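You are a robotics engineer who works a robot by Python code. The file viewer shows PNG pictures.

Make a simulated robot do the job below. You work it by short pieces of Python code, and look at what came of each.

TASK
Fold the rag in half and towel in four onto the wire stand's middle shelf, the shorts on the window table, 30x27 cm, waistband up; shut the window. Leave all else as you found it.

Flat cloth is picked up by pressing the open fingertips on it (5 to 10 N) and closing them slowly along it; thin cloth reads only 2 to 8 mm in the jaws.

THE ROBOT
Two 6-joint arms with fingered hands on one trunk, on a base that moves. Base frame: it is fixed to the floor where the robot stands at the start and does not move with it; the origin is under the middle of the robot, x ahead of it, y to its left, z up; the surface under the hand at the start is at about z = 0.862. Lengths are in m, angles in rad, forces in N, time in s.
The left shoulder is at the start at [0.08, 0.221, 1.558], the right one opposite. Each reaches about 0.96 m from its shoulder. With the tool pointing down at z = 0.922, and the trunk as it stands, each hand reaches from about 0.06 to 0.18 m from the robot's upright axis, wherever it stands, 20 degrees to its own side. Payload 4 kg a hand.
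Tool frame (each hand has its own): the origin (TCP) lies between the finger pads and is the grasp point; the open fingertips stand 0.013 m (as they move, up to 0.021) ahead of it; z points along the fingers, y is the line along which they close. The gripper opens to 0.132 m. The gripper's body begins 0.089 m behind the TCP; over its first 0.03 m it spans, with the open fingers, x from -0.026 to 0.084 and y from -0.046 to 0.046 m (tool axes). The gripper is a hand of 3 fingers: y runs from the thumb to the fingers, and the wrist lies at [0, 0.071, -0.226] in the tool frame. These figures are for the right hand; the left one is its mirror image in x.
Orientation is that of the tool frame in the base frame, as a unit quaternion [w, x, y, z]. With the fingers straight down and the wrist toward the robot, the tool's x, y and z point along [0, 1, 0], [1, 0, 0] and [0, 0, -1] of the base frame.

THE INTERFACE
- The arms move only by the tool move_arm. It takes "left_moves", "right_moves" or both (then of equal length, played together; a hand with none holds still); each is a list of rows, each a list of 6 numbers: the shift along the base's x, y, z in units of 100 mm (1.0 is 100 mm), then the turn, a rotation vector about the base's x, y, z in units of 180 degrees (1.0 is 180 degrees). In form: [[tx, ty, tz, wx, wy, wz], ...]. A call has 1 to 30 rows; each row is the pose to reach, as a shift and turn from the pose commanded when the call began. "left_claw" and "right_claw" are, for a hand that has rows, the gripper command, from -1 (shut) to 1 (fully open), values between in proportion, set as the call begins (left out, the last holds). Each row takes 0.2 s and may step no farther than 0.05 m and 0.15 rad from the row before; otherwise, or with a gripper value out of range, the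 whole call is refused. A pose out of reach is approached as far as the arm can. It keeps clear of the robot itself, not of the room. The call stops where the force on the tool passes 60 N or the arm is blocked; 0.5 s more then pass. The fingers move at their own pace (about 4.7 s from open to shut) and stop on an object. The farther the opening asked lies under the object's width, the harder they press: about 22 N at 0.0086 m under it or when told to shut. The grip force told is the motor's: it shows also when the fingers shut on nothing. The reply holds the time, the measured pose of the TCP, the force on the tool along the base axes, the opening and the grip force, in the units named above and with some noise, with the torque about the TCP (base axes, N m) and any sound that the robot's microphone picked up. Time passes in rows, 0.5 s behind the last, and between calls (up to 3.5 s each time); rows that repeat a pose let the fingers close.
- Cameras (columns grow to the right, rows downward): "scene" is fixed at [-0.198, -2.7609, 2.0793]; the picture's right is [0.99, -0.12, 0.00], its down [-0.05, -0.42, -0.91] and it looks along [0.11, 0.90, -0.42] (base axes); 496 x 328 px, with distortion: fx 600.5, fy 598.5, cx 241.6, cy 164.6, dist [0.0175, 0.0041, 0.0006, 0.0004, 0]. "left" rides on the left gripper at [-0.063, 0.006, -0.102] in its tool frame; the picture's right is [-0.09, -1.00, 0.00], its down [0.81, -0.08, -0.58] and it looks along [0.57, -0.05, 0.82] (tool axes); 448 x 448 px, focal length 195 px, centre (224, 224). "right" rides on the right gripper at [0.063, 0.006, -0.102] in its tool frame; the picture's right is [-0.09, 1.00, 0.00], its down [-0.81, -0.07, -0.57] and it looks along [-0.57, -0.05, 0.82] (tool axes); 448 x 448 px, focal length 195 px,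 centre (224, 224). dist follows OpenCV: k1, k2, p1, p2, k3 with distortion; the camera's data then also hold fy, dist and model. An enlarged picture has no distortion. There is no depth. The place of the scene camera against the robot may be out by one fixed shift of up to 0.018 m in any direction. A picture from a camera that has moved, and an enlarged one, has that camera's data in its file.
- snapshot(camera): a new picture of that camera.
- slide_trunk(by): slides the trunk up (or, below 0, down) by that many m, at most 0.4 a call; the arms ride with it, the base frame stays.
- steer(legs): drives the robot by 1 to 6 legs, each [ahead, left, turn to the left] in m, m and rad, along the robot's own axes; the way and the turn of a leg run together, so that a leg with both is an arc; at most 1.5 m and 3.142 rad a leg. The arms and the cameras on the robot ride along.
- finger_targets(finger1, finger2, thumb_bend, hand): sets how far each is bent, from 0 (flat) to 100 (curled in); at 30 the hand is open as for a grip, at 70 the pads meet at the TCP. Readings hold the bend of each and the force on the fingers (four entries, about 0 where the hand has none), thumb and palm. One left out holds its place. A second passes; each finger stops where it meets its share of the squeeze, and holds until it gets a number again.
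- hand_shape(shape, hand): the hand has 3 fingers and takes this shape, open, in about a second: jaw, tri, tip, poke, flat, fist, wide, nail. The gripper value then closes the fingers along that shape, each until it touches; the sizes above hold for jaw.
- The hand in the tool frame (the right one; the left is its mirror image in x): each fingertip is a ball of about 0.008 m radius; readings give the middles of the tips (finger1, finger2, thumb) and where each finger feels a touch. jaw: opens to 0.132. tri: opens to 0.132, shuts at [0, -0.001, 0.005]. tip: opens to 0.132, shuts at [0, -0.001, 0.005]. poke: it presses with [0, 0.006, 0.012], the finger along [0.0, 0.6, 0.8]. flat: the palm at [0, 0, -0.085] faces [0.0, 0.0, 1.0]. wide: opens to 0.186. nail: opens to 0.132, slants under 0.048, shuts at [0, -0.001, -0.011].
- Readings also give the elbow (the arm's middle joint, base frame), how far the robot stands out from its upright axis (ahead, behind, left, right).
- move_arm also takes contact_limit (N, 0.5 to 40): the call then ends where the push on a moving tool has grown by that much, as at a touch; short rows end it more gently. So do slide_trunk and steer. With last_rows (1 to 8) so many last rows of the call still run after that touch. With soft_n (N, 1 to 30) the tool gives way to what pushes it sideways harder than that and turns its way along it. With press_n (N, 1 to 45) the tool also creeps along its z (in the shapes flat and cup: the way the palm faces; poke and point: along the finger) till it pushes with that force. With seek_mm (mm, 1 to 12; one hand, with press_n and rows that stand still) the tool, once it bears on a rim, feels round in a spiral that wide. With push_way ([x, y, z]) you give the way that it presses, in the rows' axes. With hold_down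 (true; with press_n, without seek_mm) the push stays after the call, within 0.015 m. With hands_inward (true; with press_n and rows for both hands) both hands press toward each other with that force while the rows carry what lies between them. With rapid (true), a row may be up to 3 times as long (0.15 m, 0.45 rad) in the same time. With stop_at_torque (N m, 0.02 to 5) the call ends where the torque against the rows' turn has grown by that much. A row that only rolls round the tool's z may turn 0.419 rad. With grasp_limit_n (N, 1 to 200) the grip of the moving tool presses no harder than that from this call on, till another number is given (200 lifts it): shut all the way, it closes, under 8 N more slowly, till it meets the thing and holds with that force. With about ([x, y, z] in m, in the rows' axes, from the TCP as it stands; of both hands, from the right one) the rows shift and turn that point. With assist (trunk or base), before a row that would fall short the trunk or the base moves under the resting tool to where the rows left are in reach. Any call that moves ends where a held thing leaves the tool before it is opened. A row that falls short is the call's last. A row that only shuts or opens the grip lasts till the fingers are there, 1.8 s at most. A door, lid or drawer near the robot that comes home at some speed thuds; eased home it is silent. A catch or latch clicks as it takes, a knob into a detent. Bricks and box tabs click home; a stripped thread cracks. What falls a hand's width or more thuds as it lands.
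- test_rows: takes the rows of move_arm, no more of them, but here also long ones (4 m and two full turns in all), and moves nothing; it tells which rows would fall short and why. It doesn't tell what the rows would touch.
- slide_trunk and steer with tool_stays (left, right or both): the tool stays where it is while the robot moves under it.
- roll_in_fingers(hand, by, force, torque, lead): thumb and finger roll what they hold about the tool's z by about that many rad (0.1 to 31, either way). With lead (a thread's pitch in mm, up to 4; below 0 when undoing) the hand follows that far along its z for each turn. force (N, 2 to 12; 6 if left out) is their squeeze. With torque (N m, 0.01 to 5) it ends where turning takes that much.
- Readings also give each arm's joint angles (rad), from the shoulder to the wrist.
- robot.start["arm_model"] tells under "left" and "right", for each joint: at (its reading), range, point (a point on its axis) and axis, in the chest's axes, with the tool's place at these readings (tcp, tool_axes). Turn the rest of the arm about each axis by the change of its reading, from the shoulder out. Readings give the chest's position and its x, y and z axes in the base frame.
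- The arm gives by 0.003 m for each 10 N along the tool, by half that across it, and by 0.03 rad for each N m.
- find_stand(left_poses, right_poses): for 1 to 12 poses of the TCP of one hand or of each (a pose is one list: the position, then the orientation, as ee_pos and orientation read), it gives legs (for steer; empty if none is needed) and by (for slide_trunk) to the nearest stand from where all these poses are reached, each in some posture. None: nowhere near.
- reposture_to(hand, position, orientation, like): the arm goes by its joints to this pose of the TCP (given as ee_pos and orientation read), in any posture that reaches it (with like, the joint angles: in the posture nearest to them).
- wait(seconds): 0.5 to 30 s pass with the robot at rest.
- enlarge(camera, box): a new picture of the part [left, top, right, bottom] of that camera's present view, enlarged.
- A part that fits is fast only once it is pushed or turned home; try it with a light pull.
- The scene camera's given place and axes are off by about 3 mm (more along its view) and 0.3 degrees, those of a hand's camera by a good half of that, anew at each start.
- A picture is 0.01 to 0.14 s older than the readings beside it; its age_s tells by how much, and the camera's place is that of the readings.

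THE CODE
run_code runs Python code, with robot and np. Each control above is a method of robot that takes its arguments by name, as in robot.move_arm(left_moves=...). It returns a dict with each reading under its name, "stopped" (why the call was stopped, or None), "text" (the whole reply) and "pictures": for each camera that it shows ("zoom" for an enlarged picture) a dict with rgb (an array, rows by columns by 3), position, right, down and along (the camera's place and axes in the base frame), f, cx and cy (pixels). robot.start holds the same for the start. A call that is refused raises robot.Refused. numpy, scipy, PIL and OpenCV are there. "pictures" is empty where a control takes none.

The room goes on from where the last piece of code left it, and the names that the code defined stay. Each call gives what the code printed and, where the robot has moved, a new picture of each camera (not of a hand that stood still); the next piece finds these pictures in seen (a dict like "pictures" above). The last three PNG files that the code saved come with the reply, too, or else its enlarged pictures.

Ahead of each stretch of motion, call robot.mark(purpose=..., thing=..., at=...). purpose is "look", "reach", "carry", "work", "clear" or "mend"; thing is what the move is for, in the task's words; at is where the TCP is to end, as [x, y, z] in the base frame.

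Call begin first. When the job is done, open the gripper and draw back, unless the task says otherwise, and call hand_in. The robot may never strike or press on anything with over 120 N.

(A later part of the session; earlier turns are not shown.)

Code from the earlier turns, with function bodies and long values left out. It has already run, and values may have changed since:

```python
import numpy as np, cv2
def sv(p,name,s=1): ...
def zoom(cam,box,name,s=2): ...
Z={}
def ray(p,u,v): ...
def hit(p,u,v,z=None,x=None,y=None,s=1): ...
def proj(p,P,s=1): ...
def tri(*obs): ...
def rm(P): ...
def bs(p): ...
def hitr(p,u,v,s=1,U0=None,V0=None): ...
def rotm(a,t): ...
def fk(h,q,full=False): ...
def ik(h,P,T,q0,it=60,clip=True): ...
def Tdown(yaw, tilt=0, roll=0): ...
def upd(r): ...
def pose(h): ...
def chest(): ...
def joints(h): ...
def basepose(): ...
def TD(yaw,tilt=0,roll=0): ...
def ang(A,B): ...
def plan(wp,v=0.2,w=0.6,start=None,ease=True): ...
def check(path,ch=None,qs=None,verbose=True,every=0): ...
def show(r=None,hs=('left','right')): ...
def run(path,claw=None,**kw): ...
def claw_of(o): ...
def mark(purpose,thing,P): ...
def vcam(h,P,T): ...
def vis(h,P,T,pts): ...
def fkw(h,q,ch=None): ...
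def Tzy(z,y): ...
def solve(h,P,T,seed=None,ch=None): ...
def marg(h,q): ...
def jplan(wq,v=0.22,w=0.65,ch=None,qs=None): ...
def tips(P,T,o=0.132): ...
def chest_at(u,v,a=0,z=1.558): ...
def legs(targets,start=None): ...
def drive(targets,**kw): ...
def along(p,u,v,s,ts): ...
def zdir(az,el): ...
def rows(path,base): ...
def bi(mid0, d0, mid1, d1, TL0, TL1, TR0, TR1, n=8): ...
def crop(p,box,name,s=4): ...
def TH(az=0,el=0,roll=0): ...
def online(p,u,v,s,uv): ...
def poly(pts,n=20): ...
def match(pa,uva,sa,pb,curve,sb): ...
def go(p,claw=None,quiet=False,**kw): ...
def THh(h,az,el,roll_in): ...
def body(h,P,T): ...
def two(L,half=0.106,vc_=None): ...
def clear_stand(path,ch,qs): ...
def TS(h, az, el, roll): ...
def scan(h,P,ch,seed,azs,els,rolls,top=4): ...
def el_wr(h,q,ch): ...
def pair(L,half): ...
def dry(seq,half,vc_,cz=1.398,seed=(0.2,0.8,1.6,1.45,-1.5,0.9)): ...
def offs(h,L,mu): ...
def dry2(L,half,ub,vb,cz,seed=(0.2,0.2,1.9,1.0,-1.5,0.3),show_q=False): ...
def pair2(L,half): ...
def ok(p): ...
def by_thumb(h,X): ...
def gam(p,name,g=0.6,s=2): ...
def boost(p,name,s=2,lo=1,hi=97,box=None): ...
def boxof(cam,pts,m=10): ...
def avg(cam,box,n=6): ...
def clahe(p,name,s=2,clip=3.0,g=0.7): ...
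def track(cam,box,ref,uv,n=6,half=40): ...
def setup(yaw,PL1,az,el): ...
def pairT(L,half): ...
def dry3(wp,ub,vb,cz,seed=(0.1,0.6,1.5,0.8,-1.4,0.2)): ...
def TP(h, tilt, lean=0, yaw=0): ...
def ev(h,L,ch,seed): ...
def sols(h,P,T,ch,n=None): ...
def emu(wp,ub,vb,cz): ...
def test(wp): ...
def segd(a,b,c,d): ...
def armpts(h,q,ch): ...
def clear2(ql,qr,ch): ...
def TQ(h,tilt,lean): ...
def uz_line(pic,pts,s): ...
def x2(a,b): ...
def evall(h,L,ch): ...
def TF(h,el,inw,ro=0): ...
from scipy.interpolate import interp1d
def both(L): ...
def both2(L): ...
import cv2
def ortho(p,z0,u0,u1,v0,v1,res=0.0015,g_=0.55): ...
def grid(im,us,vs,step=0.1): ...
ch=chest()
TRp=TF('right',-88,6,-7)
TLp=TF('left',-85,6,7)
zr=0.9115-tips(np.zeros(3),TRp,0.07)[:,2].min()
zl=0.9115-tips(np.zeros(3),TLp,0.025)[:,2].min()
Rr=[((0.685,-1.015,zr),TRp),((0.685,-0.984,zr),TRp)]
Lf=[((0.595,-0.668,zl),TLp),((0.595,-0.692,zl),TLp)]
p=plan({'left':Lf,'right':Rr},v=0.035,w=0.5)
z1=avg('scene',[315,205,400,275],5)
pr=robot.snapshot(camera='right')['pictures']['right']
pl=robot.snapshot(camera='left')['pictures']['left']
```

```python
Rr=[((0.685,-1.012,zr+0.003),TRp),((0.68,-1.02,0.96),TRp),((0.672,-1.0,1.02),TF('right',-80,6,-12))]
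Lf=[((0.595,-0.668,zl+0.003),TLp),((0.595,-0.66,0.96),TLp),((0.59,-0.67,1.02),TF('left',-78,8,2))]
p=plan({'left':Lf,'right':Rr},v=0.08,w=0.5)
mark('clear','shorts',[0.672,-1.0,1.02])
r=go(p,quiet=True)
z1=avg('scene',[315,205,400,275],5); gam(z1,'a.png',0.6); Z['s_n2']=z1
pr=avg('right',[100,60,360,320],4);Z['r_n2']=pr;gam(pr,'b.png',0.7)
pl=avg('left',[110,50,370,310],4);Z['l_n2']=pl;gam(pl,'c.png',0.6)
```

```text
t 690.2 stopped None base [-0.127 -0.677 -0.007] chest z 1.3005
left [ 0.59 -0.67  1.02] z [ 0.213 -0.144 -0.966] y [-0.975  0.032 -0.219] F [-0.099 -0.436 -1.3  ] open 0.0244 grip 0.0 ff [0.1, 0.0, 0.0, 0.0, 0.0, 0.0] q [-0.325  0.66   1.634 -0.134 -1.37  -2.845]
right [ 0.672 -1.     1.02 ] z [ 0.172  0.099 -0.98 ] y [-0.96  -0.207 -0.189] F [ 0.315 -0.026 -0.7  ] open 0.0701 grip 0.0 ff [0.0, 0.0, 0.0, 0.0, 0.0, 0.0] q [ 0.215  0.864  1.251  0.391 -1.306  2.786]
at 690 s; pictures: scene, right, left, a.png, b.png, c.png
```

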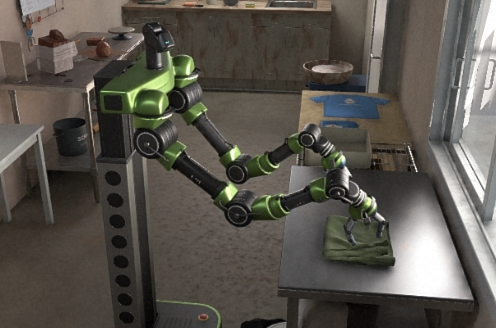

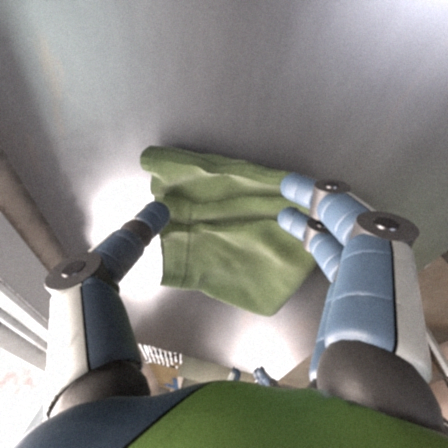

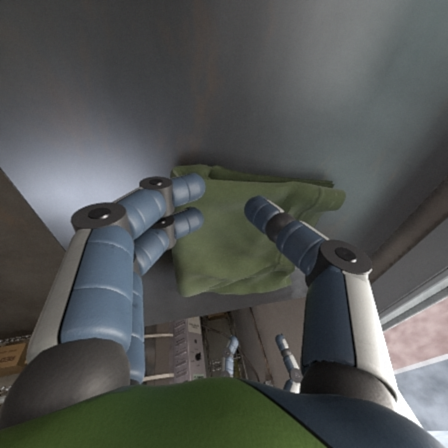

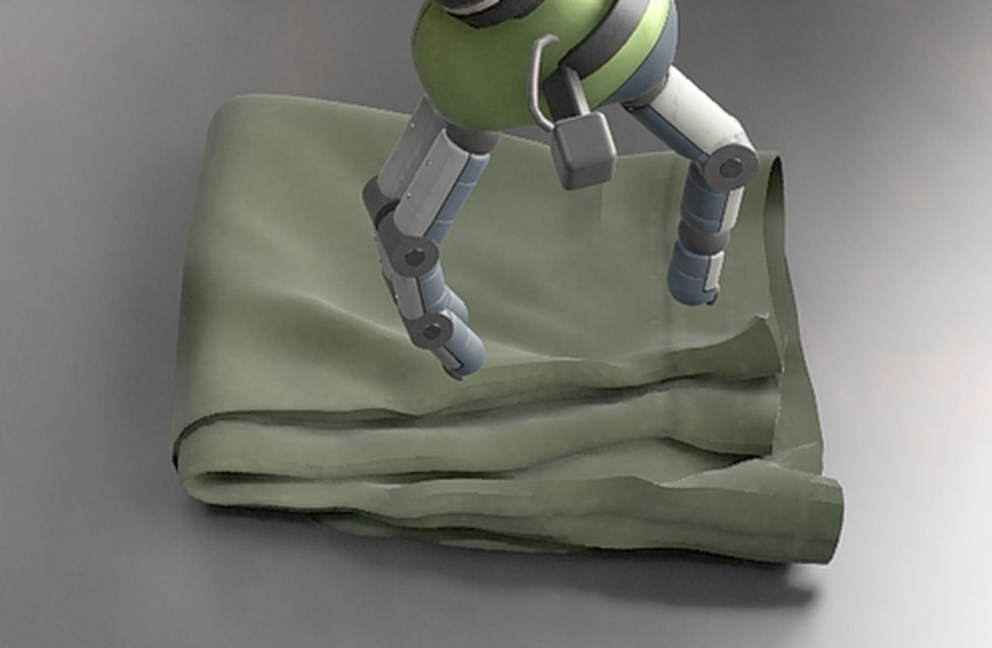

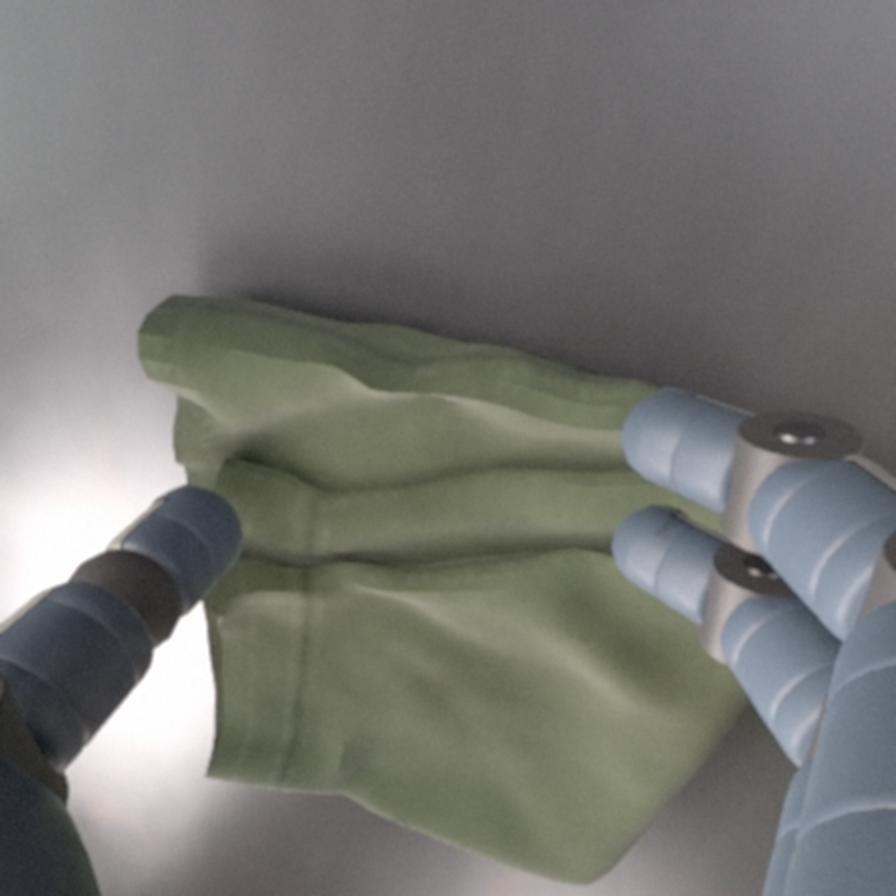

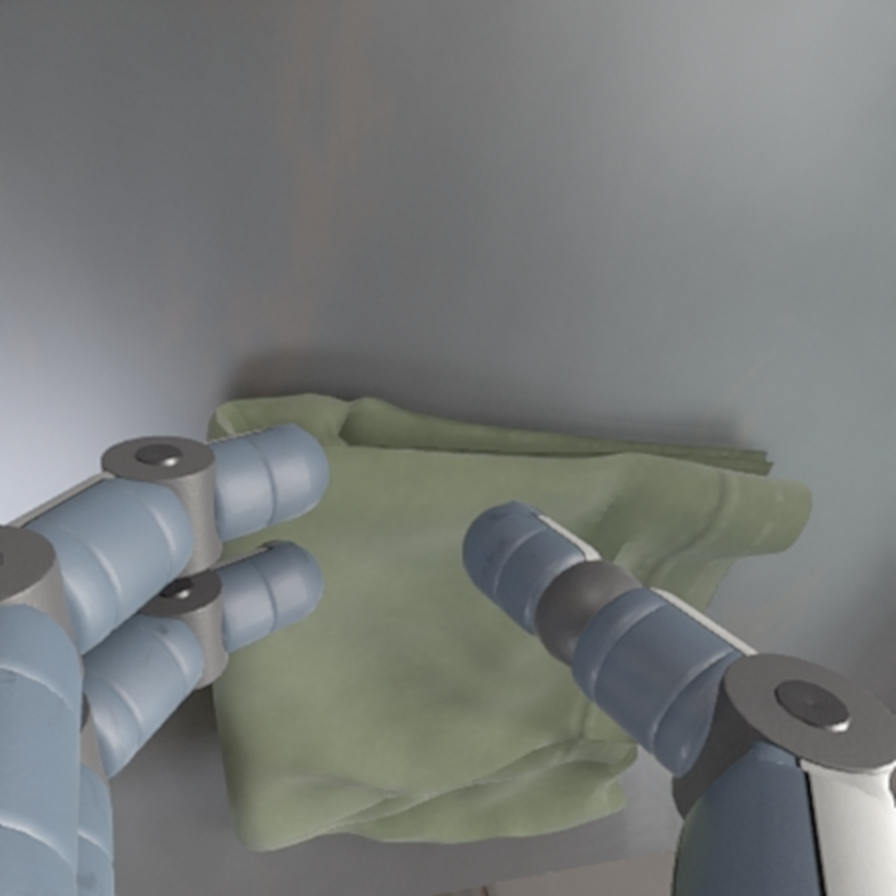

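```python
pr,pl,z=Z['r_n2'],Z['l_n2'],Z['s_n2']
print(rm(np.array(pr['position'])),rm(np.array(pl['position'])))
for (u,v) in [(180,295),(250,299),(340,321),(400,325),(500,346),(600,374),(650,384)]: print('R',[rm(hit(pr,u,v,z=zz,s=2))[:2] for zz in (0.905,0.915,0.925)])
for (u,v) in [(225,402),(270,396),(315,393),(370,397),(450,421),(600,440),(765,451)]: print('L',[rm(hit(pl,u,v,z=zz,s=2))[:2] for zz in (0.905,0.915,0.925)])
t=tri((pr,180,295,2),(z,830,563,2));print('hem bot',rm(t[0]),t[1])
t=tri((pr,138,345,2),(z,843,500,2));print('hem mid',rm(t[0]),t[1])
t=tri((pr,335,365,2),(z,645,477,2));print('raised',rm(t[0]),t[1])
t=tri((pr,445,397,2),(z,545,479,2));print('top edge',rm(t[0]),t[1])
```

```text
[ 0.662 -1.073  1.116] [ 0.565 -0.593  1.11 ]
R [array([ 0.775, -0.986]), array([ 0.77, -0.99]), array([ 0.765, -0.994])]
R [array([ 0.751, -0.989]), array([ 0.747, -0.993]), array([ 0.742, -0.997])]
R [array([ 0.72 , -0.987]), array([ 0.718, -0.991]), array([ 0.715, -0.995])]
R [array([ 0.701, -0.99 ]), array([ 0.699, -0.994]), array([ 0.697, -0.998])]
R [array([ 0.668, -0.989]), array([ 0.667, -0.993]), array([ 0.667, -0.997])]
R [array([ 0.635, -0.986]), array([ 0.636, -0.99 ]), array([ 0.637, -0.994])]
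R [array([ 0.619, -0.986]), array([ 0.621, -0.99 ]), array([ 0.623, -0.994])]
L [array([ 0.559, -0.698]), array([ 0.56 , -0.693]), array([ 0.56 , -0.688])]
L [array([ 0.574, -0.697]), array([ 0.573, -0.692]), array([ 0.573, -0.687])]
L [array([ 0.588, -0.696]), array([ 0.587, -0.691]), array([ 0.586, -0.686])]
L [array([ 0.606, -0.698]), array([ 0.604, -0.693]), array([ 0.602, -0.688])]
L [array([ 0.636, -0.709]), array([ 0.632, -0.703]), array([ 0.629, -0.698])]
L [array([ 0.696, -0.72 ]), array([ 0.69 , -0.714]), array([ 0.684, -0.708])]
L [array([ 0.773, -0.73 ]), array([ 0.763, -0.723]), array([ 0.753, -0.716])]
hem bot [ 0.772 -0.989  0.911] [0.0007, 0.0007]
hem mid [ 0.775 -0.98   0.933] [0.0011, 0.0011]
raised [ 0.705 -0.993  0.946] [0.0046, 0.0046]
top edge [ 0.673 -0.982  0.934] [0.0066, 0.0066]
at 690 s; pictures: none, as the robot has not moved
```

```python
ST_=(0.06,-0.16,0.45)
def basedist(pose_,P,hw=0.26,rc=0.11):
    u,v,a=pose_;d=np.array(P)-[u,v];l=np.array([np.cos(a)*d[0]+np.sin(a)*d[1],-np.sin(a)*d[0]+np.cos(a)*d[1]]);q=np.abs(l)-(hw-rc)
    return np.linalg.norm(np.maximum(q,0))+min(max(q),0)-rc
bag=[(0.235,-0.405),(0.205,-0.44),(0.19,-0.52),(0.18,-0.6),(0.30,-0.405),(0.36,-0.405)]
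front=[(0.405,v_) for v_ in np.arange(-0.3,0.25,0.02)]
def arcpts(a,b):
    L_=legs([b],start=a)[0];out=[]
    for s in np.linspace(0,1,21):
        w_=L_[2]*s
        Vm=np.eye(2)*s if abs(L_[2])<1e-4 else np.array([[np.sin(w_),-(1-np.cos(w_))],[1-np.cos(w_),np.sin(w_)]])/L_[2]
        d=np.array([[np.cos(a[2]),-np.sin(a[2])],[np.sin(a[2]),np.cos(a[2])]])@Vm@np.array(L_[:2]);out.append((a[0]+d[0],a[1]+d[1],a[2]+w_))
    return out
route=[tuple(basepose()),(-0.13,-0.22,0.0),ST_]
for a,b in zip(route,route[1:]):
    A_=arcpts(a,b);print([round(min(basedist(x,P) for P in bag),3) for x in A_[::2]],round(min(basedist(x,P) for x in A_ for P in front),3))
chw=chest_at(*ST_,1.3005)
HZ=1.35
Lw=[((0.93,-0.19,HZ),TS('right',-12,0,90)),((1.052,-0.218,HZ),TS('right',-14,0,90)),((1.052,-0.35,HZ),TS('right',-18,0,90)),((1.052,-0.55,HZ),TS('right',-26,0,90)),((1.052,-0.73,HZ),TS('right',-34,0,90)),((1.052,-0.76,HZ),TS('right',-36,0,90))]
for s in [(0.5,0.8,1.4,-0.3,-0.8,1.8),(0.5,0.8,1.4,2.6,0.8,-1.2)]:
    o,Q=ev('right',Lw,chw,s);print(o);print(np.array(Q).round(2))
```

```text
[np.float64(0.047), np.float64(0.047), np.float64(0.048), np.float64(0.048), np.float64(0.048), np.float64(0.049), np.float64(0.056), np.float64(0.06), np.float64(0.069), np.float64(0.076), np.float64(0.088)] 0.273
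[np.float64(0.088), np.float64(0.067), np.float64(0.049), np.float64(0.036), np.float64(0.026), np.float64(0.016), np.float64(0.013), np.float64(0.018), np.float64(0.026), np.float64(0.032), np.float64(0.037)] 0.035
[0.68, 1.15, 1.09, 1.11, 0.78, 0.64]
[[ 0.21  0.78  1.89  0.28 -1.12  1.44]
 [ 0.29  0.99  1.4   0.4  -0.86  1.3 ]
 [ 0.49  0.97  1.44  0.55 -0.92  1.22]
 [ 0.76  1.05  1.27  0.74 -0.9   1.05]
 [ 0.97  1.25  0.82  0.98 -0.78  0.75]
 [ 0.99  1.32  0.68  1.04 -0.73  0.67]]
[-0.17, -0.19, -0.23, -0.28, -0.31, -0.31]
[[ 0.18  0.77  1.97  2.86  1.18 -1.66]
 [ 0.26  0.97  1.5   2.86  0.94 -1.77]
 [ 0.45  0.95  1.6   2.86  1.02 -1.82]
 [ 0.71  1.    1.52  2.86  1.04 -1.9 ]
 [ 0.91  1.18  1.17  2.86  0.92 -2.07]
 [ 0.94  1.23  1.05  2.86  0.87 -2.12]]
at 690 s; pictures: none, as the robot has not moved
```

```python
ST_=(0.055,-0.152,0.45)
route=[tuple(basepose()),(-0.135,-0.13,0.0),ST_]
for a,b in zip(route,route[1:]):
    A_=arcpts(a,b);print([round(float(min(basedist(x,P) for P in bag)),3) for x in A_[::2]],round(min(basedist(x,P) for x in A_ for P in front),3))
chw=chest_at(*ST_,1.3005)
o,Q=ev('right',Lw,chw,(0.5,0.8,1.4,-0.3,-0.8,1.8));print(o,Q[0],Q[-2])
ch=chest()
qmid,e=solve('right',np.array([0.63,-0.93,1.17]),TS('right',-2,-28,92),np.array([0.2,0.64,1.87,0.9,-1.57,1.39]),ch);print(qmid,e)
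qL=np.array([0.0,0.05,2.15,-0.4,-0.85,-2.55]);PLr,TLr=fkw('left',qL,ch);print(PLr,TLr[:,2],TLr[:,1],el_wr('left',qL,ch),fkw('left',qL,chw)[0],el_wr('left',qL,chw))
qLm=(joints('left')+qL)/2+np.array([0,0.12,0.05,0,0,0])
p=jplan({'left':[qLm],'right':[qmid]},v=0.2,w=0.65)
print(ok(p));res=check(p)
for h in p: print(h,[round(float(tips(P,T,0.1)[:,2].min()),3) for P,T in p[h]][::2],p[h][-1][0])
```

```text
[0.047, 0.048, 0.049, 0.05, 0.05, 0.058, 0.063, 0.078, 0.085, 0.106, 0.138] 0.274
[0.138, 0.121, 0.103, 0.086, 0.071, 0.06, 0.054, 0.052, 0.051, 0.049, 0.046] 0.04
[0.69, 1.15, 1.1, 1.1, 0.7, 0.53] [ 0.233  0.789  1.879  0.304 -1.115  1.434] [ 0.972  1.291  0.736  1.024 -0.756  0.697]
[ 0.187  0.629  1.884  0.839 -1.507  1.44 ] 2.9844108499340872e-06
[ 0.509 -0.426  0.975] [ 0.67   0.028 -0.742] [-0.668 -0.414 -0.619] (array([ 0.012, -0.46 ,  0.928]), array([ 0.311, -0.461,  1.099])) [0.514 0.355 0.975] (array([0.082, 0.106, 0.928]), array([0.351, 0.236, 1.099]))
True
left 14 rows worst 0.0002 margin 0.16 jump 0.03 q [-0.162  0.475  1.942 -0.267 -1.11  -2.698] elbow [ 0.158 -0.494  0.985] wrist [ 0.409 -0.536  1.216]
right 14 rows worst 0.0002 margin 0.27 jump 0.11 q [ 0.187  0.629  1.885  0.838 -1.506  1.44 ] elbow [ 0.2   -0.949  1.019] wrist [ 0.427 -0.994  1.274]
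left [1.002, 1.005, 1.01, 1.015, 1.022, 1.029, 1.036] [ 0.601 -0.545  1.078]
right [1.006, 1.018, 1.035, 1.056, 1.083, 1.114, 1.147] [ 0.63 -0.93  1.17]
at 690 s; pictures: scene
```

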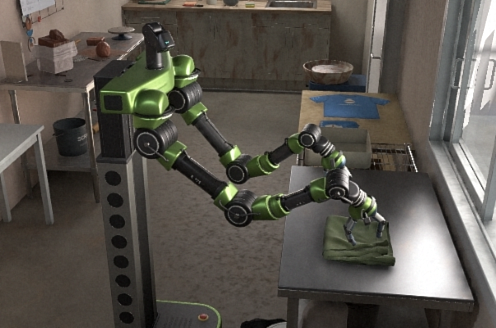

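```python
qL=np.array([0.0,0.36,2.2,-0.4,-0.75,-2.55]);PLr,TLr=fkw('left',qL,ch);print(PLr,TLr[:,2],el_wr('left',qL,ch),fkw('left',qL,chw)[0])
assert PLr[2]>1.13
qLm=(joints('left')+qL)/2
p=jplan({'left':[qLm],'right':[qmid]},v=0.2,w=0.65)
mark('reach','window',[1.052,-0.218,HZ])
r=go(p,claw={'right':claw_of(0.125)},quiet=True)
pr=avg('right',[80,130,330,380],6);Z['r_o1']=pr;gam(pr,'a.png',0.8)
```

```text
[ 0.576 -0.43   1.205] [ 0.927  0.02  -0.374] (array([ 0.123, -0.46 ,  0.963]), array([ 0.343, -0.462,  1.228])) [0.575 0.381 1.204]
t 693.8 stopped None base [-0.127 -0.677 -0.007] chest z 1.3005
left [ 0.617 -0.548  1.099] z [ 0.645 -0.123 -0.754] y [-0.755 -0.254 -0.605] F [-0.293 -0.484 -1.9  ] open 0.0244 grip 0.1 ff [0.1, 0.0, 0.0, 0.1, 0.0, 0.0] q [-0.166  0.506  1.936 -0.267 -1.077 -2.702]
right [ 0.63 -0.93  1.17] z [ 0.88  -0.028 -0.474] y [-0.049 -0.998 -0.033] F [ 2.403  0.279 -0.3  ] open 0.1248 grip 0.1 ff [0.1, 0.0, 0.0, 0.1, 0.0, 0.0] q [ 0.19   0.628  1.899  0.843 -1.518  1.45 ]
at 694 s; pictures: scene, right, left, a.png
```

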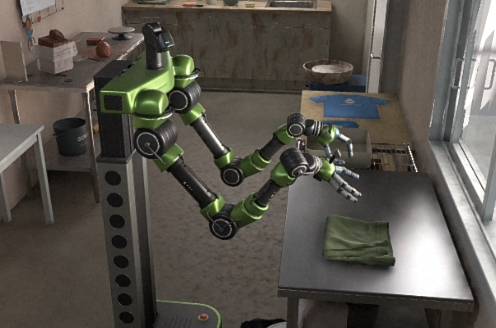

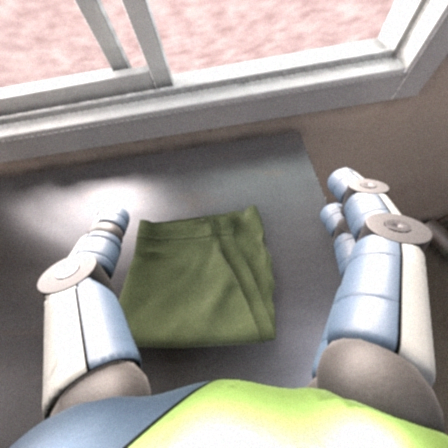

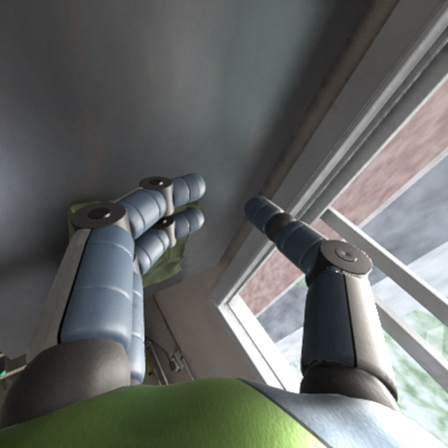

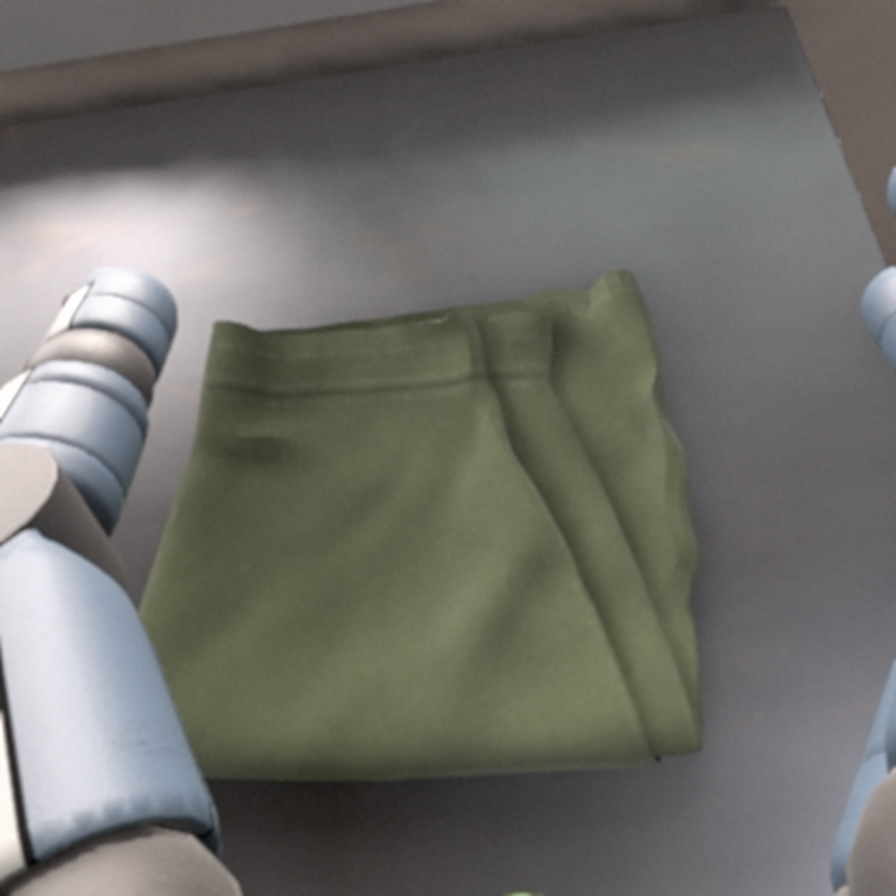

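```python
pr=Z['r_o1'];pts=[[0.556,-0.694],[0.574,-0.695],[0.588,-0.694],[0.605,-0.696],[0.634,-0.707],[0.775,-0.731]]
for (u,v,zz) in [(217,322,0.935),(630,272,0.932),(648,315,0.92),(660,370,0.92),(670,425,0.91),(685,455,0.91),(690,505,0.915),(698,560,0.915),(690,605,0.92),(697,680,0.92),(703,748,0.916),(660,762,0.92),(400,779,0.925),(205,778,0.925)]:
    pts.append(rm(hit(pr,u,v,z=zz,s=2))[:2]);print(pts[-1])
Pq=np.array(pts)
print('aligned',Pq.max(0)-Pq.min(0),cv2.minAreaRect((Pq*1000).astype(np.float32)))
for a_ in (-8,-4,-2,0):
    Rm=rotm([0,0,1],np.radians(a_))[:2,:2];Q_=Pq@Rm;print(a_,Q_.max(0)-Q_.min(0))
```

```text
[ 0.777 -0.74 ]
[ 0.773 -0.981]
[ 0.751 -0.988]
[ 0.717 -0.988]
[ 0.689 -0.989]
[ 0.671 -0.994]
[ 0.644 -0.99 ]
[ 0.618 -0.988]
[ 0.597 -0.98 ]
[ 0.566 -0.977]
[ 0.54  -0.974]
[ 0.537 -0.955]
[ 0.54  -0.842]
[ 0.548 -0.753]
aligned [0.24 0.3 ] ((659.0330810546875, -844.7113647460938), (296.68011474609375, 237.53079223632812), 88.15032196044922)
-8 [0.255 0.288]
-4 [0.242 0.293]
-2 [0.238 0.296]
0 [0.24 0.3 ]
at 694 s; pictures: none, as the robot has not moved
```

```python
rz=avg('right',[190,215,290,350],8);gam(rz,'a.png',0.75);Z['r_o2']=rz
sz=avg('scene',[320,225,385,268],8);gam(sz,'b.png',0.55);Z['s_o2']=sz
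```

```text
at 694 s; pictures: a.png, b.png
```

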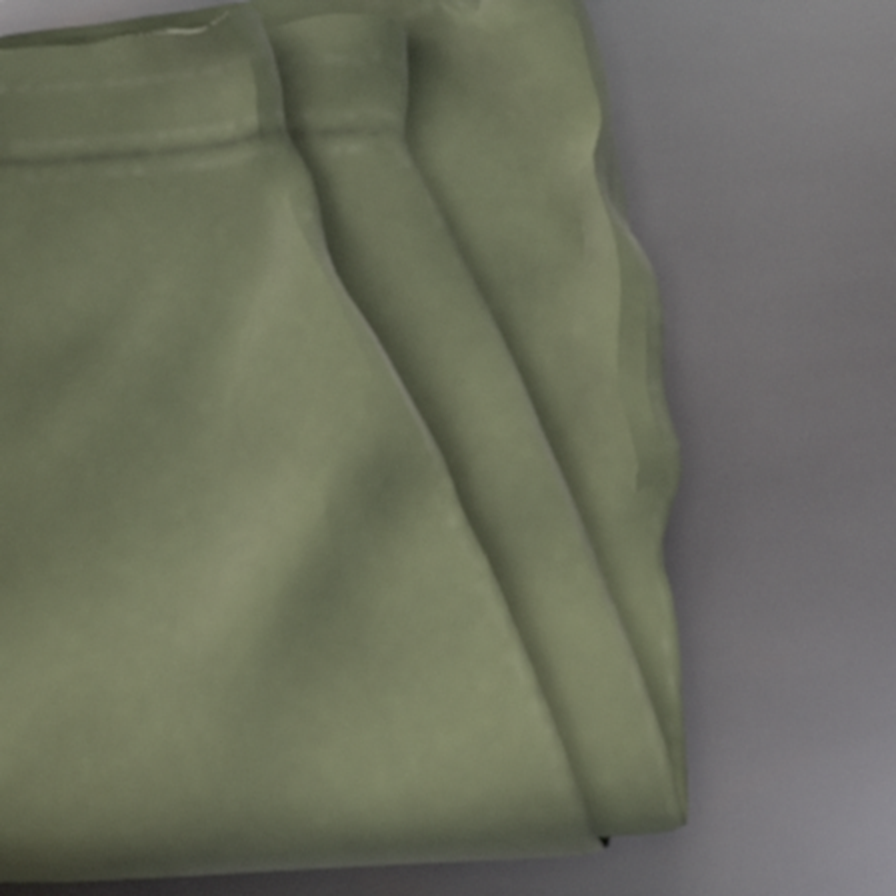

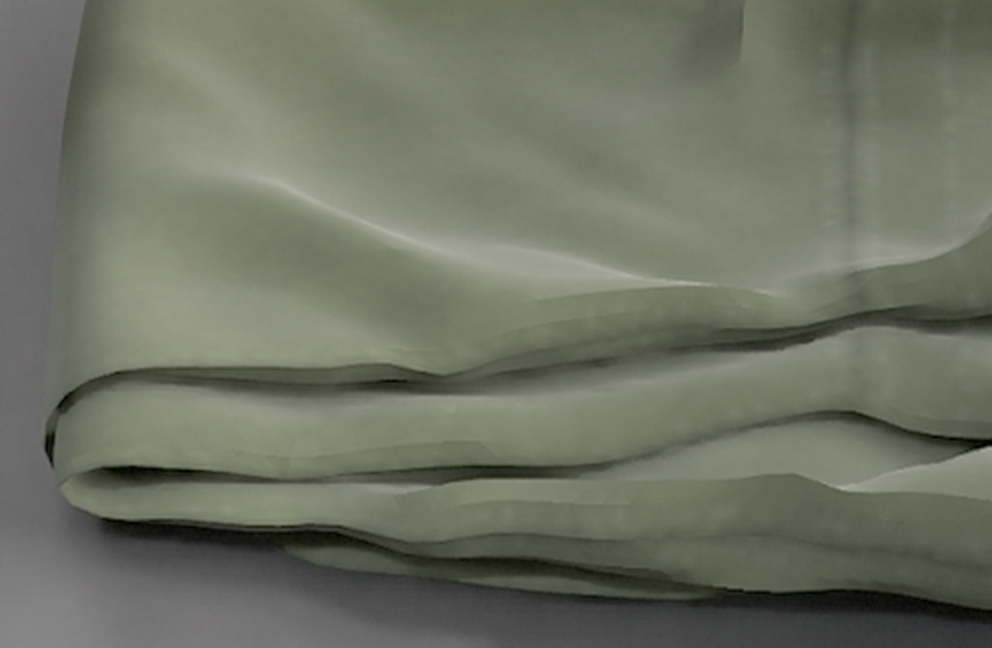

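```python
rz,sz=Z['r_o2'],Z['s_o2']
def curve(pa,A_,pb,B_):
    f_=interp1d(np.linspace(0,1,len(B_)),np.array(B_,float),axis=0)
    for a in A_:
        best=min((tri((pa,*a,2),(pb,*f_(s),2)) for s in np.linspace(0,1,150)),key=lambda t:t[1][0]);print(a,rm(best[0]),best[1])
print('layer4');curve(rz,[(575,780),(525,650),(470,530),(440,450),(385,360),(330,260)],sz,[(55,410),(120,373),(250,378),(340,380),(440,377),(520,362),(620,345),(760,330),(850,305)])
print('layer3');curve(rz,[(668,770),(625,630),(580,530),(540,430),(480,290)],sz,[(62,480),(120,465),(280,478),(400,468),(500,465),(600,465),(700,435),(830,410)])
print('ridge');curve(rz,[(250,640),(290,540),(330,450)],sz,[(200,175),(280,185),(360,220),(450,255),(560,265),(680,283)])
print('layer2 top');curve(rz,[(638,480),(620,350),(612,230)],sz,[(380,495),(460,480),(600,478),(740,478),(800,474)])
print('layer2 bulge');curve(rz,[(680,470),(663,370),(655,280)],sz,[(330,527),(400,553),(500,556),(600,565),(700,585),(800,590)])
```

```text
layer4
(575, 780) [ 0.551 -0.949  0.931] [0.0003, 0.0003]
(525, 650) [ 0.579 -0.942  0.928] [0.0, 0.0]
(470, 530) [ 0.608 -0.933  0.924] [0.0, 0.0]
(440, 450) [ 0.629 -0.928  0.924] [0.0001, 0.0001]
(385, 360) [ 0.654 -0.916  0.924] [0.0002, 0.0002]
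(330, 260) [ 0.685 -0.903  0.922] [0.0001, 0.0001]
layer3
(668, 770) [ 0.551 -0.971  0.921] [0.0003, 0.0003]
(625, 630) [ 0.581 -0.967  0.918] [0.0003, 0.0003]
(580, 530) [ 0.606 -0.961  0.917] [0.0003, 0.0003]
(540, 430) [ 0.632 -0.955  0.916] [0.0001, 0.0001]
(480, 290) [ 0.672 -0.944  0.918] [0.0002, 0.0002]
ridge
(250, 640) [ 0.588 -0.877  0.94 ] [0.0, 0.0]
(290, 540) [ 0.609 -0.888  0.937] [0.0, 0.0]
(330, 450) [ 0.63  -0.9    0.938] [0.0001, 0.0001]
layer2 top
(638, 480) [ 0.616 -0.977  0.924] [0.0001, 0.0001]
(620, 350) [ 0.648 -0.978  0.93 ] [0.0001, 0.0001]
(612, 230) [ 0.679 -0.981  0.934] [0.0001, 0.0001]
layer2 bulge
(680, 470) [ 0.618 -0.989  0.914] [0.0001, 0.0001]
(663, 370) [ 0.644 -0.99   0.915] [0.0, 0.0]
(655, 280) [ 0.669 -0.993  0.915] [0.0001, 0.0001]
at 694 s; pictures: none, as the robot has not moved
```

```python
Tp=TP('right',10,0,-12)
print(tips(np.array([0.622,-0.90,0.934]),Tp,0.062).round(3))
Rr=[((0.625,-0.91,1.05),TP('right',34,0,-8)),((0.622,-0.90,0.97),TP('right',13,0,-12)),((0.622,-0.90,0.934),Tp)]
p=plan({'right':Rr},v=0.12,w=0.6)
print(ok(p))
mark('reach','shorts',[0.622,-0.90,0.934])
r=go(p,claw={'right':claw_of(0.062)})
z1=avg('scene',[315,205,400,275],4); gam(z1,'a.png',0.6); Z['s_q1']=z1
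pr=avg('right',[110,90,350,330],4);Z['r_q1']=pr;gam(pr,'b.png',0.7)
```

```text
[[ 0.626 -0.941  0.931]
 [ 0.603 -0.936  0.927]
 [ 0.631 -0.862  0.93 ]]
True
right 11 rows worst 0.0002 margin 0.29 jump 0.12 q [ 0.093  0.773  1.196  0.678 -1.675  1.795] elbow [ 0.24  -0.929  1.059] wrist [ 0.569 -0.961  1.156]
t 696.6 stopped None base [-0.127 -0.677 -0.007] chest z 1.3005
right [ 0.622 -0.901  0.933] z [ 0.17  -0.033 -0.985] y [-0.206 -0.979 -0.003] F [ 0.002  0.412 -0.9  ] open 0.0619 grip 0.0 ff [0.0, 0.0, 0.0, 0.1, 0.0, 0.0] q [ 0.096  0.759  1.227  0.682 -1.689  1.801]
at 697 s; pictures: scene, right, a.png, b.png
```

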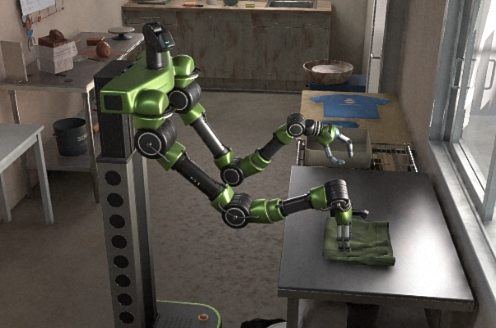

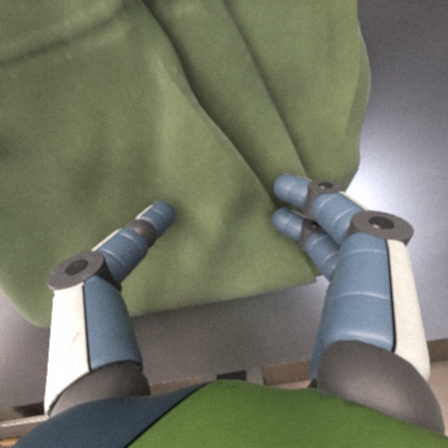

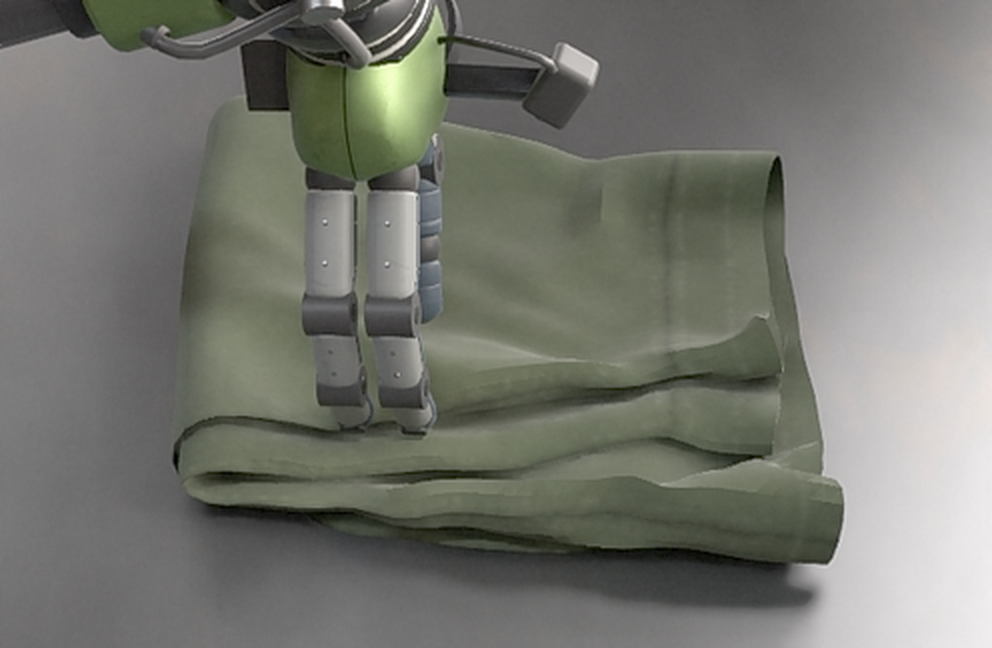

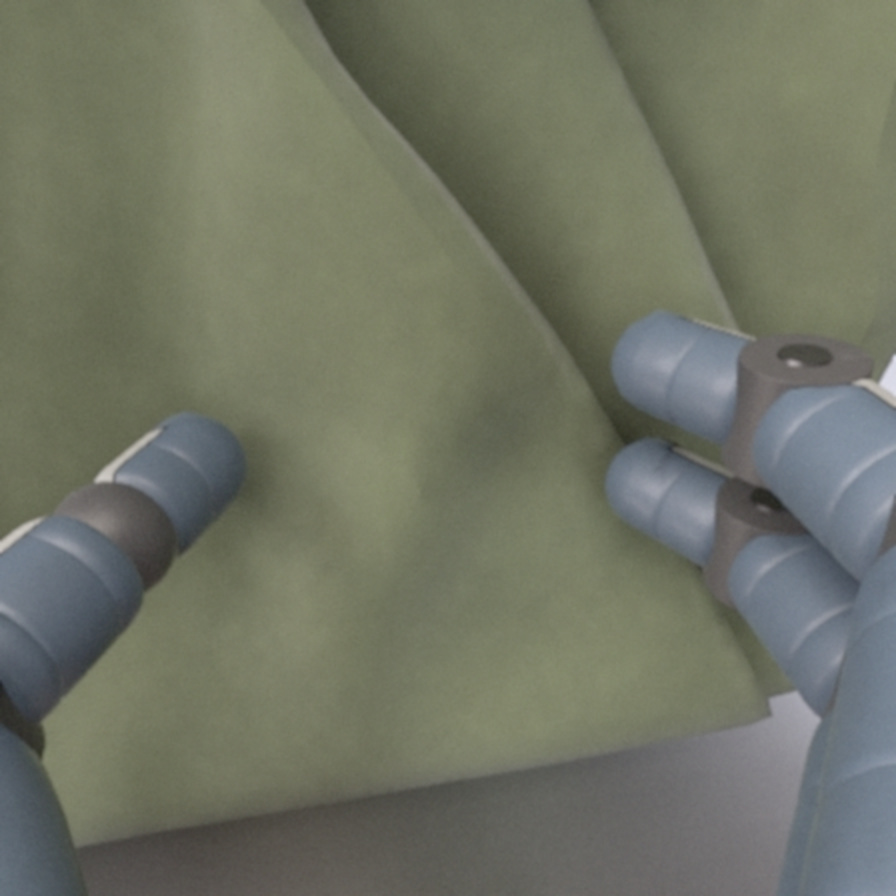

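```python
P,T=pose('right');P=np.array([0.622,-0.901,0.930])
r=run({'right':[(P,Tp)]*12},claw={'right':-1});show(r,hs=('right',))
z1=avg('scene',[315,205,400,275],4); gam(z1,'a.png',0.6); Z['s_q2']=z1
pr=avg('right',[90,70,390,370],4);Z['r_q2']=pr;gam(pr,'b.png',0.7)
```

```text
t 699.5 stopped None base [-0.127 -0.677 -0.007] chest z 1.3005
right [ 0.622 -0.9    0.931] z [ 0.172 -0.035 -0.984] y [-0.206 -0.979 -0.001] F [-0.266  0.244  0.6  ] open 0.0 grip 12.1 ff [0.0, 0.0, 0.0, 0.0, 0.0, 0.1] q [ 0.094  0.757  1.223  0.681 -1.682  1.798]
at 700 s; pictures: scene, right, a.png, b.png
```

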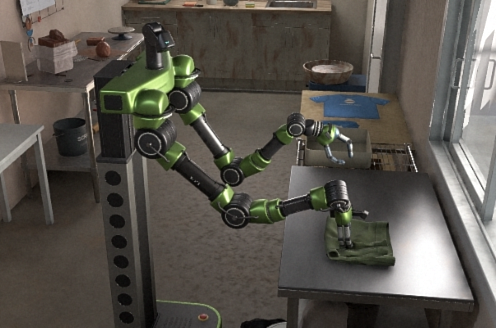

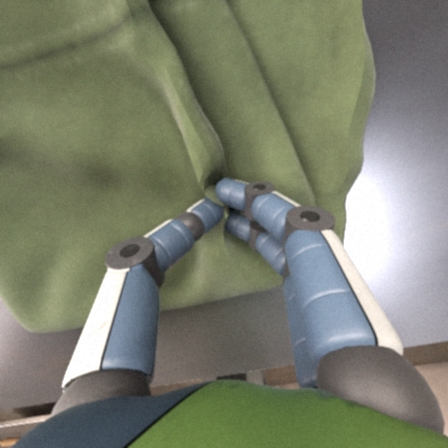

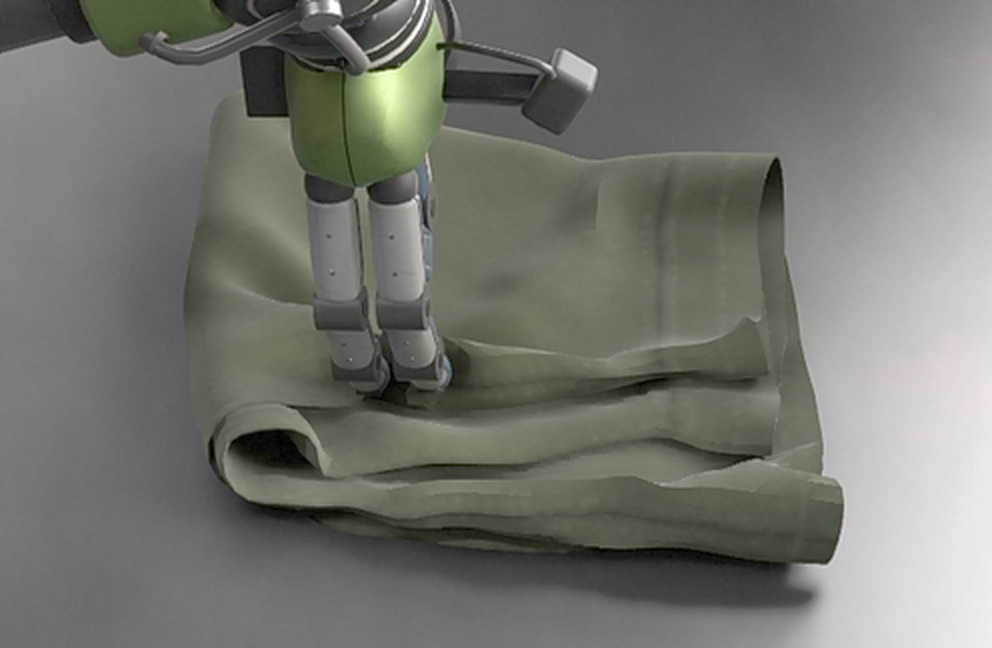

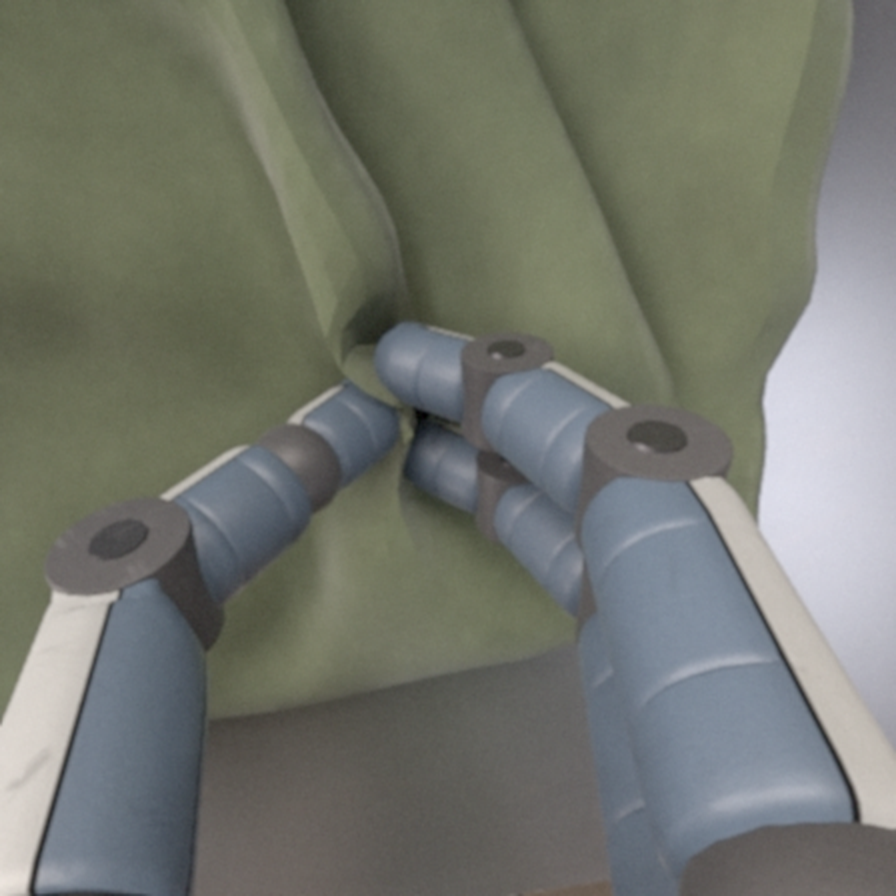

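```python
mark('work','shorts',[0.59,-0.925,0.945])
p=plan({'right':[((0.618,-0.908,0.948),Tp),((0.605,-0.918,0.958),Tp),((0.59,-0.925,0.952),Tp)]},v=0.04,w=0.5)
p['right']=[(P,Tp)]*2+p['right']
r=go(p,quiet=True)
z1=avg('scene',[315,205,400,275],4); gam(z1,'a.png',0.6); Z['s_q3']=z1
pr=robot.snapshot(camera='right')['pictures']['right'];Z['r_q3']=pr;gam(pr,'b.png',0.7)
```

```text
t 702.8 stopped None base [-0.127 -0.677 -0.007] chest z 1.3005
right [ 0.59  -0.925  0.952] z [ 0.172 -0.035 -0.984] y [-0.206 -0.979 -0.001] F [ 0.004  0.825 -0.9  ] open 0.0 grip 21.9 ff [0.0, 0.0, 0.0, 0.0, 0.0, 0.1] q [ 0.141  0.7    1.396  0.71  -1.799  1.838]
at 703 s; pictures: scene, right, a.png, b.png
```

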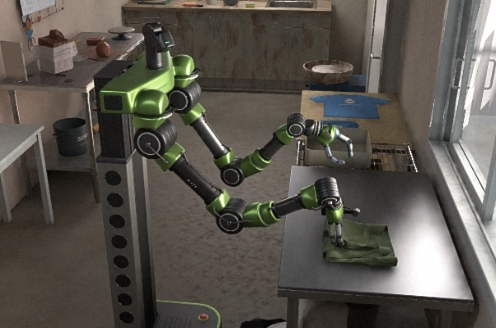

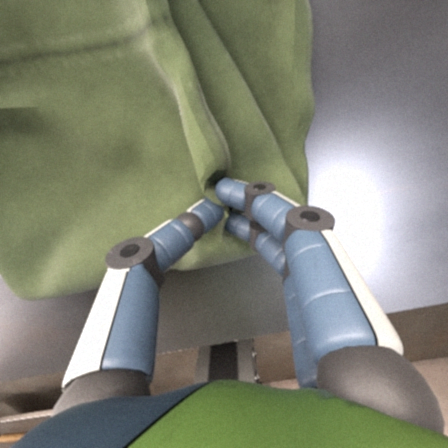

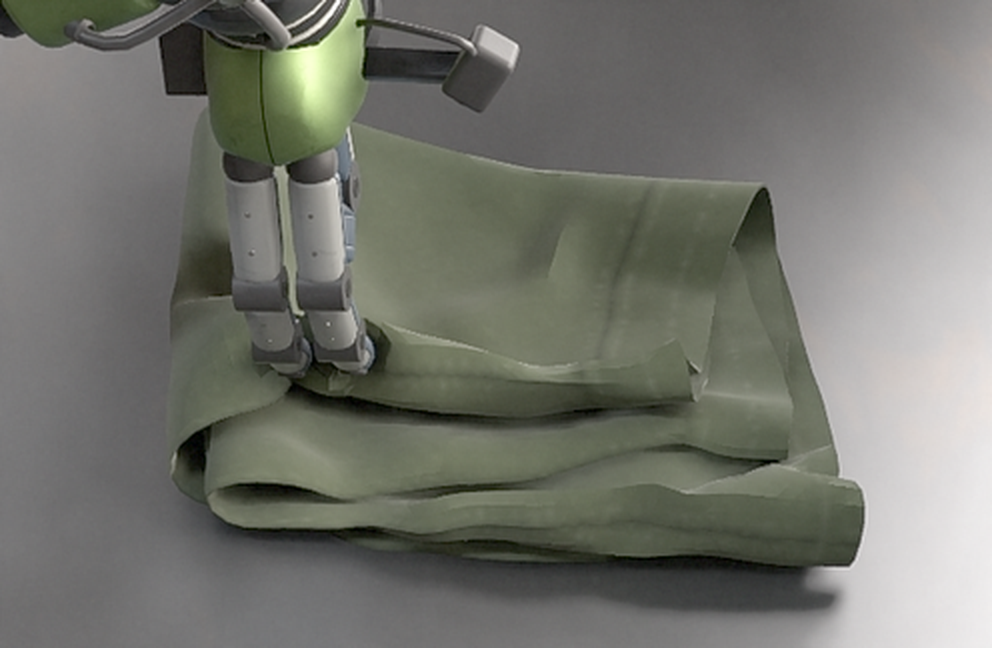

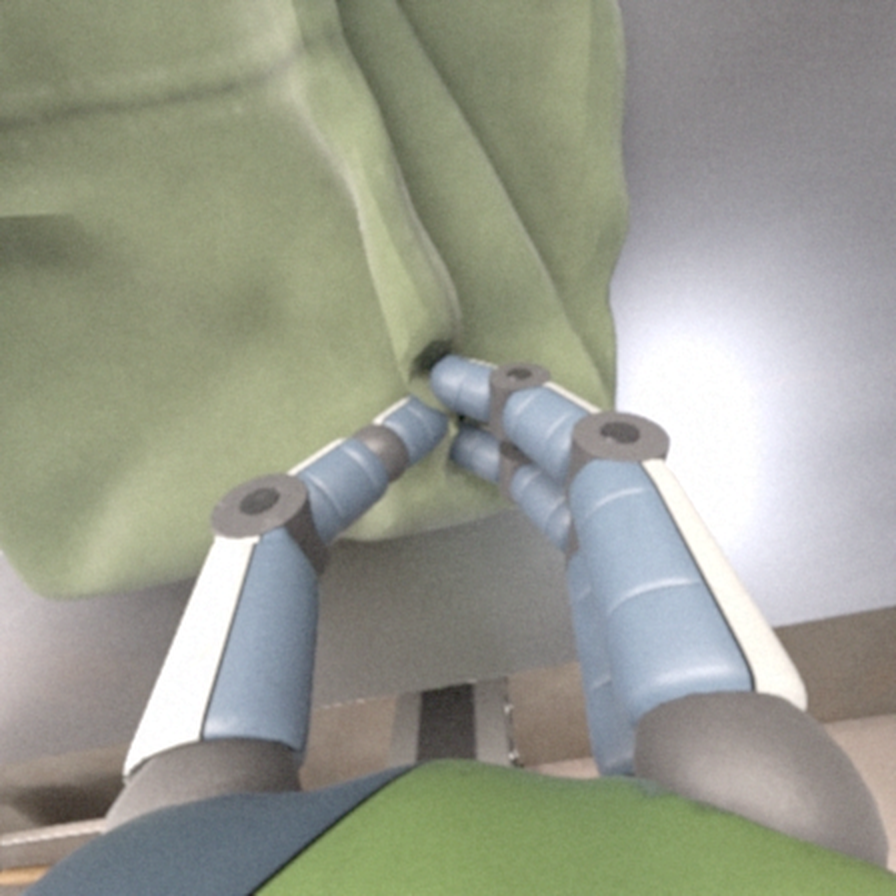

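```python
z=Z['s_q3'];pr=Z['r_q3']
for n,(u,v,zz) in {'outer loop R':(170,460,0.925),'outer loop M':(171,305,0.94),'loop L':(195,135,0.93),'inner loop R':(208,500,0.918),'hem R':(863,510,0.932),'waist L':(765,187,0.945),'B':(680,340,0.945),'A':(790,430,0.925)}.items(): print(n,rm(hit(z,u,v,z=zz,s=2)))
for n,(u,v,zz) in {'L corner':(45,595,0.93),'L2':(0,550,0.925),'fold':(190,580,0.93),'fold2':(490,520,0.93),'bulge':(627,210,0.914),'bulge2':(626,60,0.915)}.items(): print(n,rm(hit(pr,u,v,z=zz,s=2)))
pl=avg('left',[50,180,200,300],5);gam(pl,'a.png',0.6);Z['l_q3']=pl
```

```text
outer loop R [ 0.531 -0.972  0.925]
outer loop M [ 0.53  -0.888  0.94 ]
loop L [ 0.541 -0.74   0.93 ]
inner loop R [ 0.545 -0.987  0.918]
hem R [ 0.781 -0.986  0.932]
waist L [ 0.764 -0.78   0.945]
B [ 0.721 -0.898  0.945]
A [ 0.762 -0.924  0.925]
L corner [ 0.554 -0.714  0.93 ]
L2 [ 0.58  -0.706  0.925]
fold [ 0.543 -0.786  0.93 ]
fold2 [ 0.536 -0.926  0.93 ]
bulge [ 0.631 -0.998  0.914]
bulge2 [ 0.669 -1.002  0.915]
at 703 s; pictures: a.png
```

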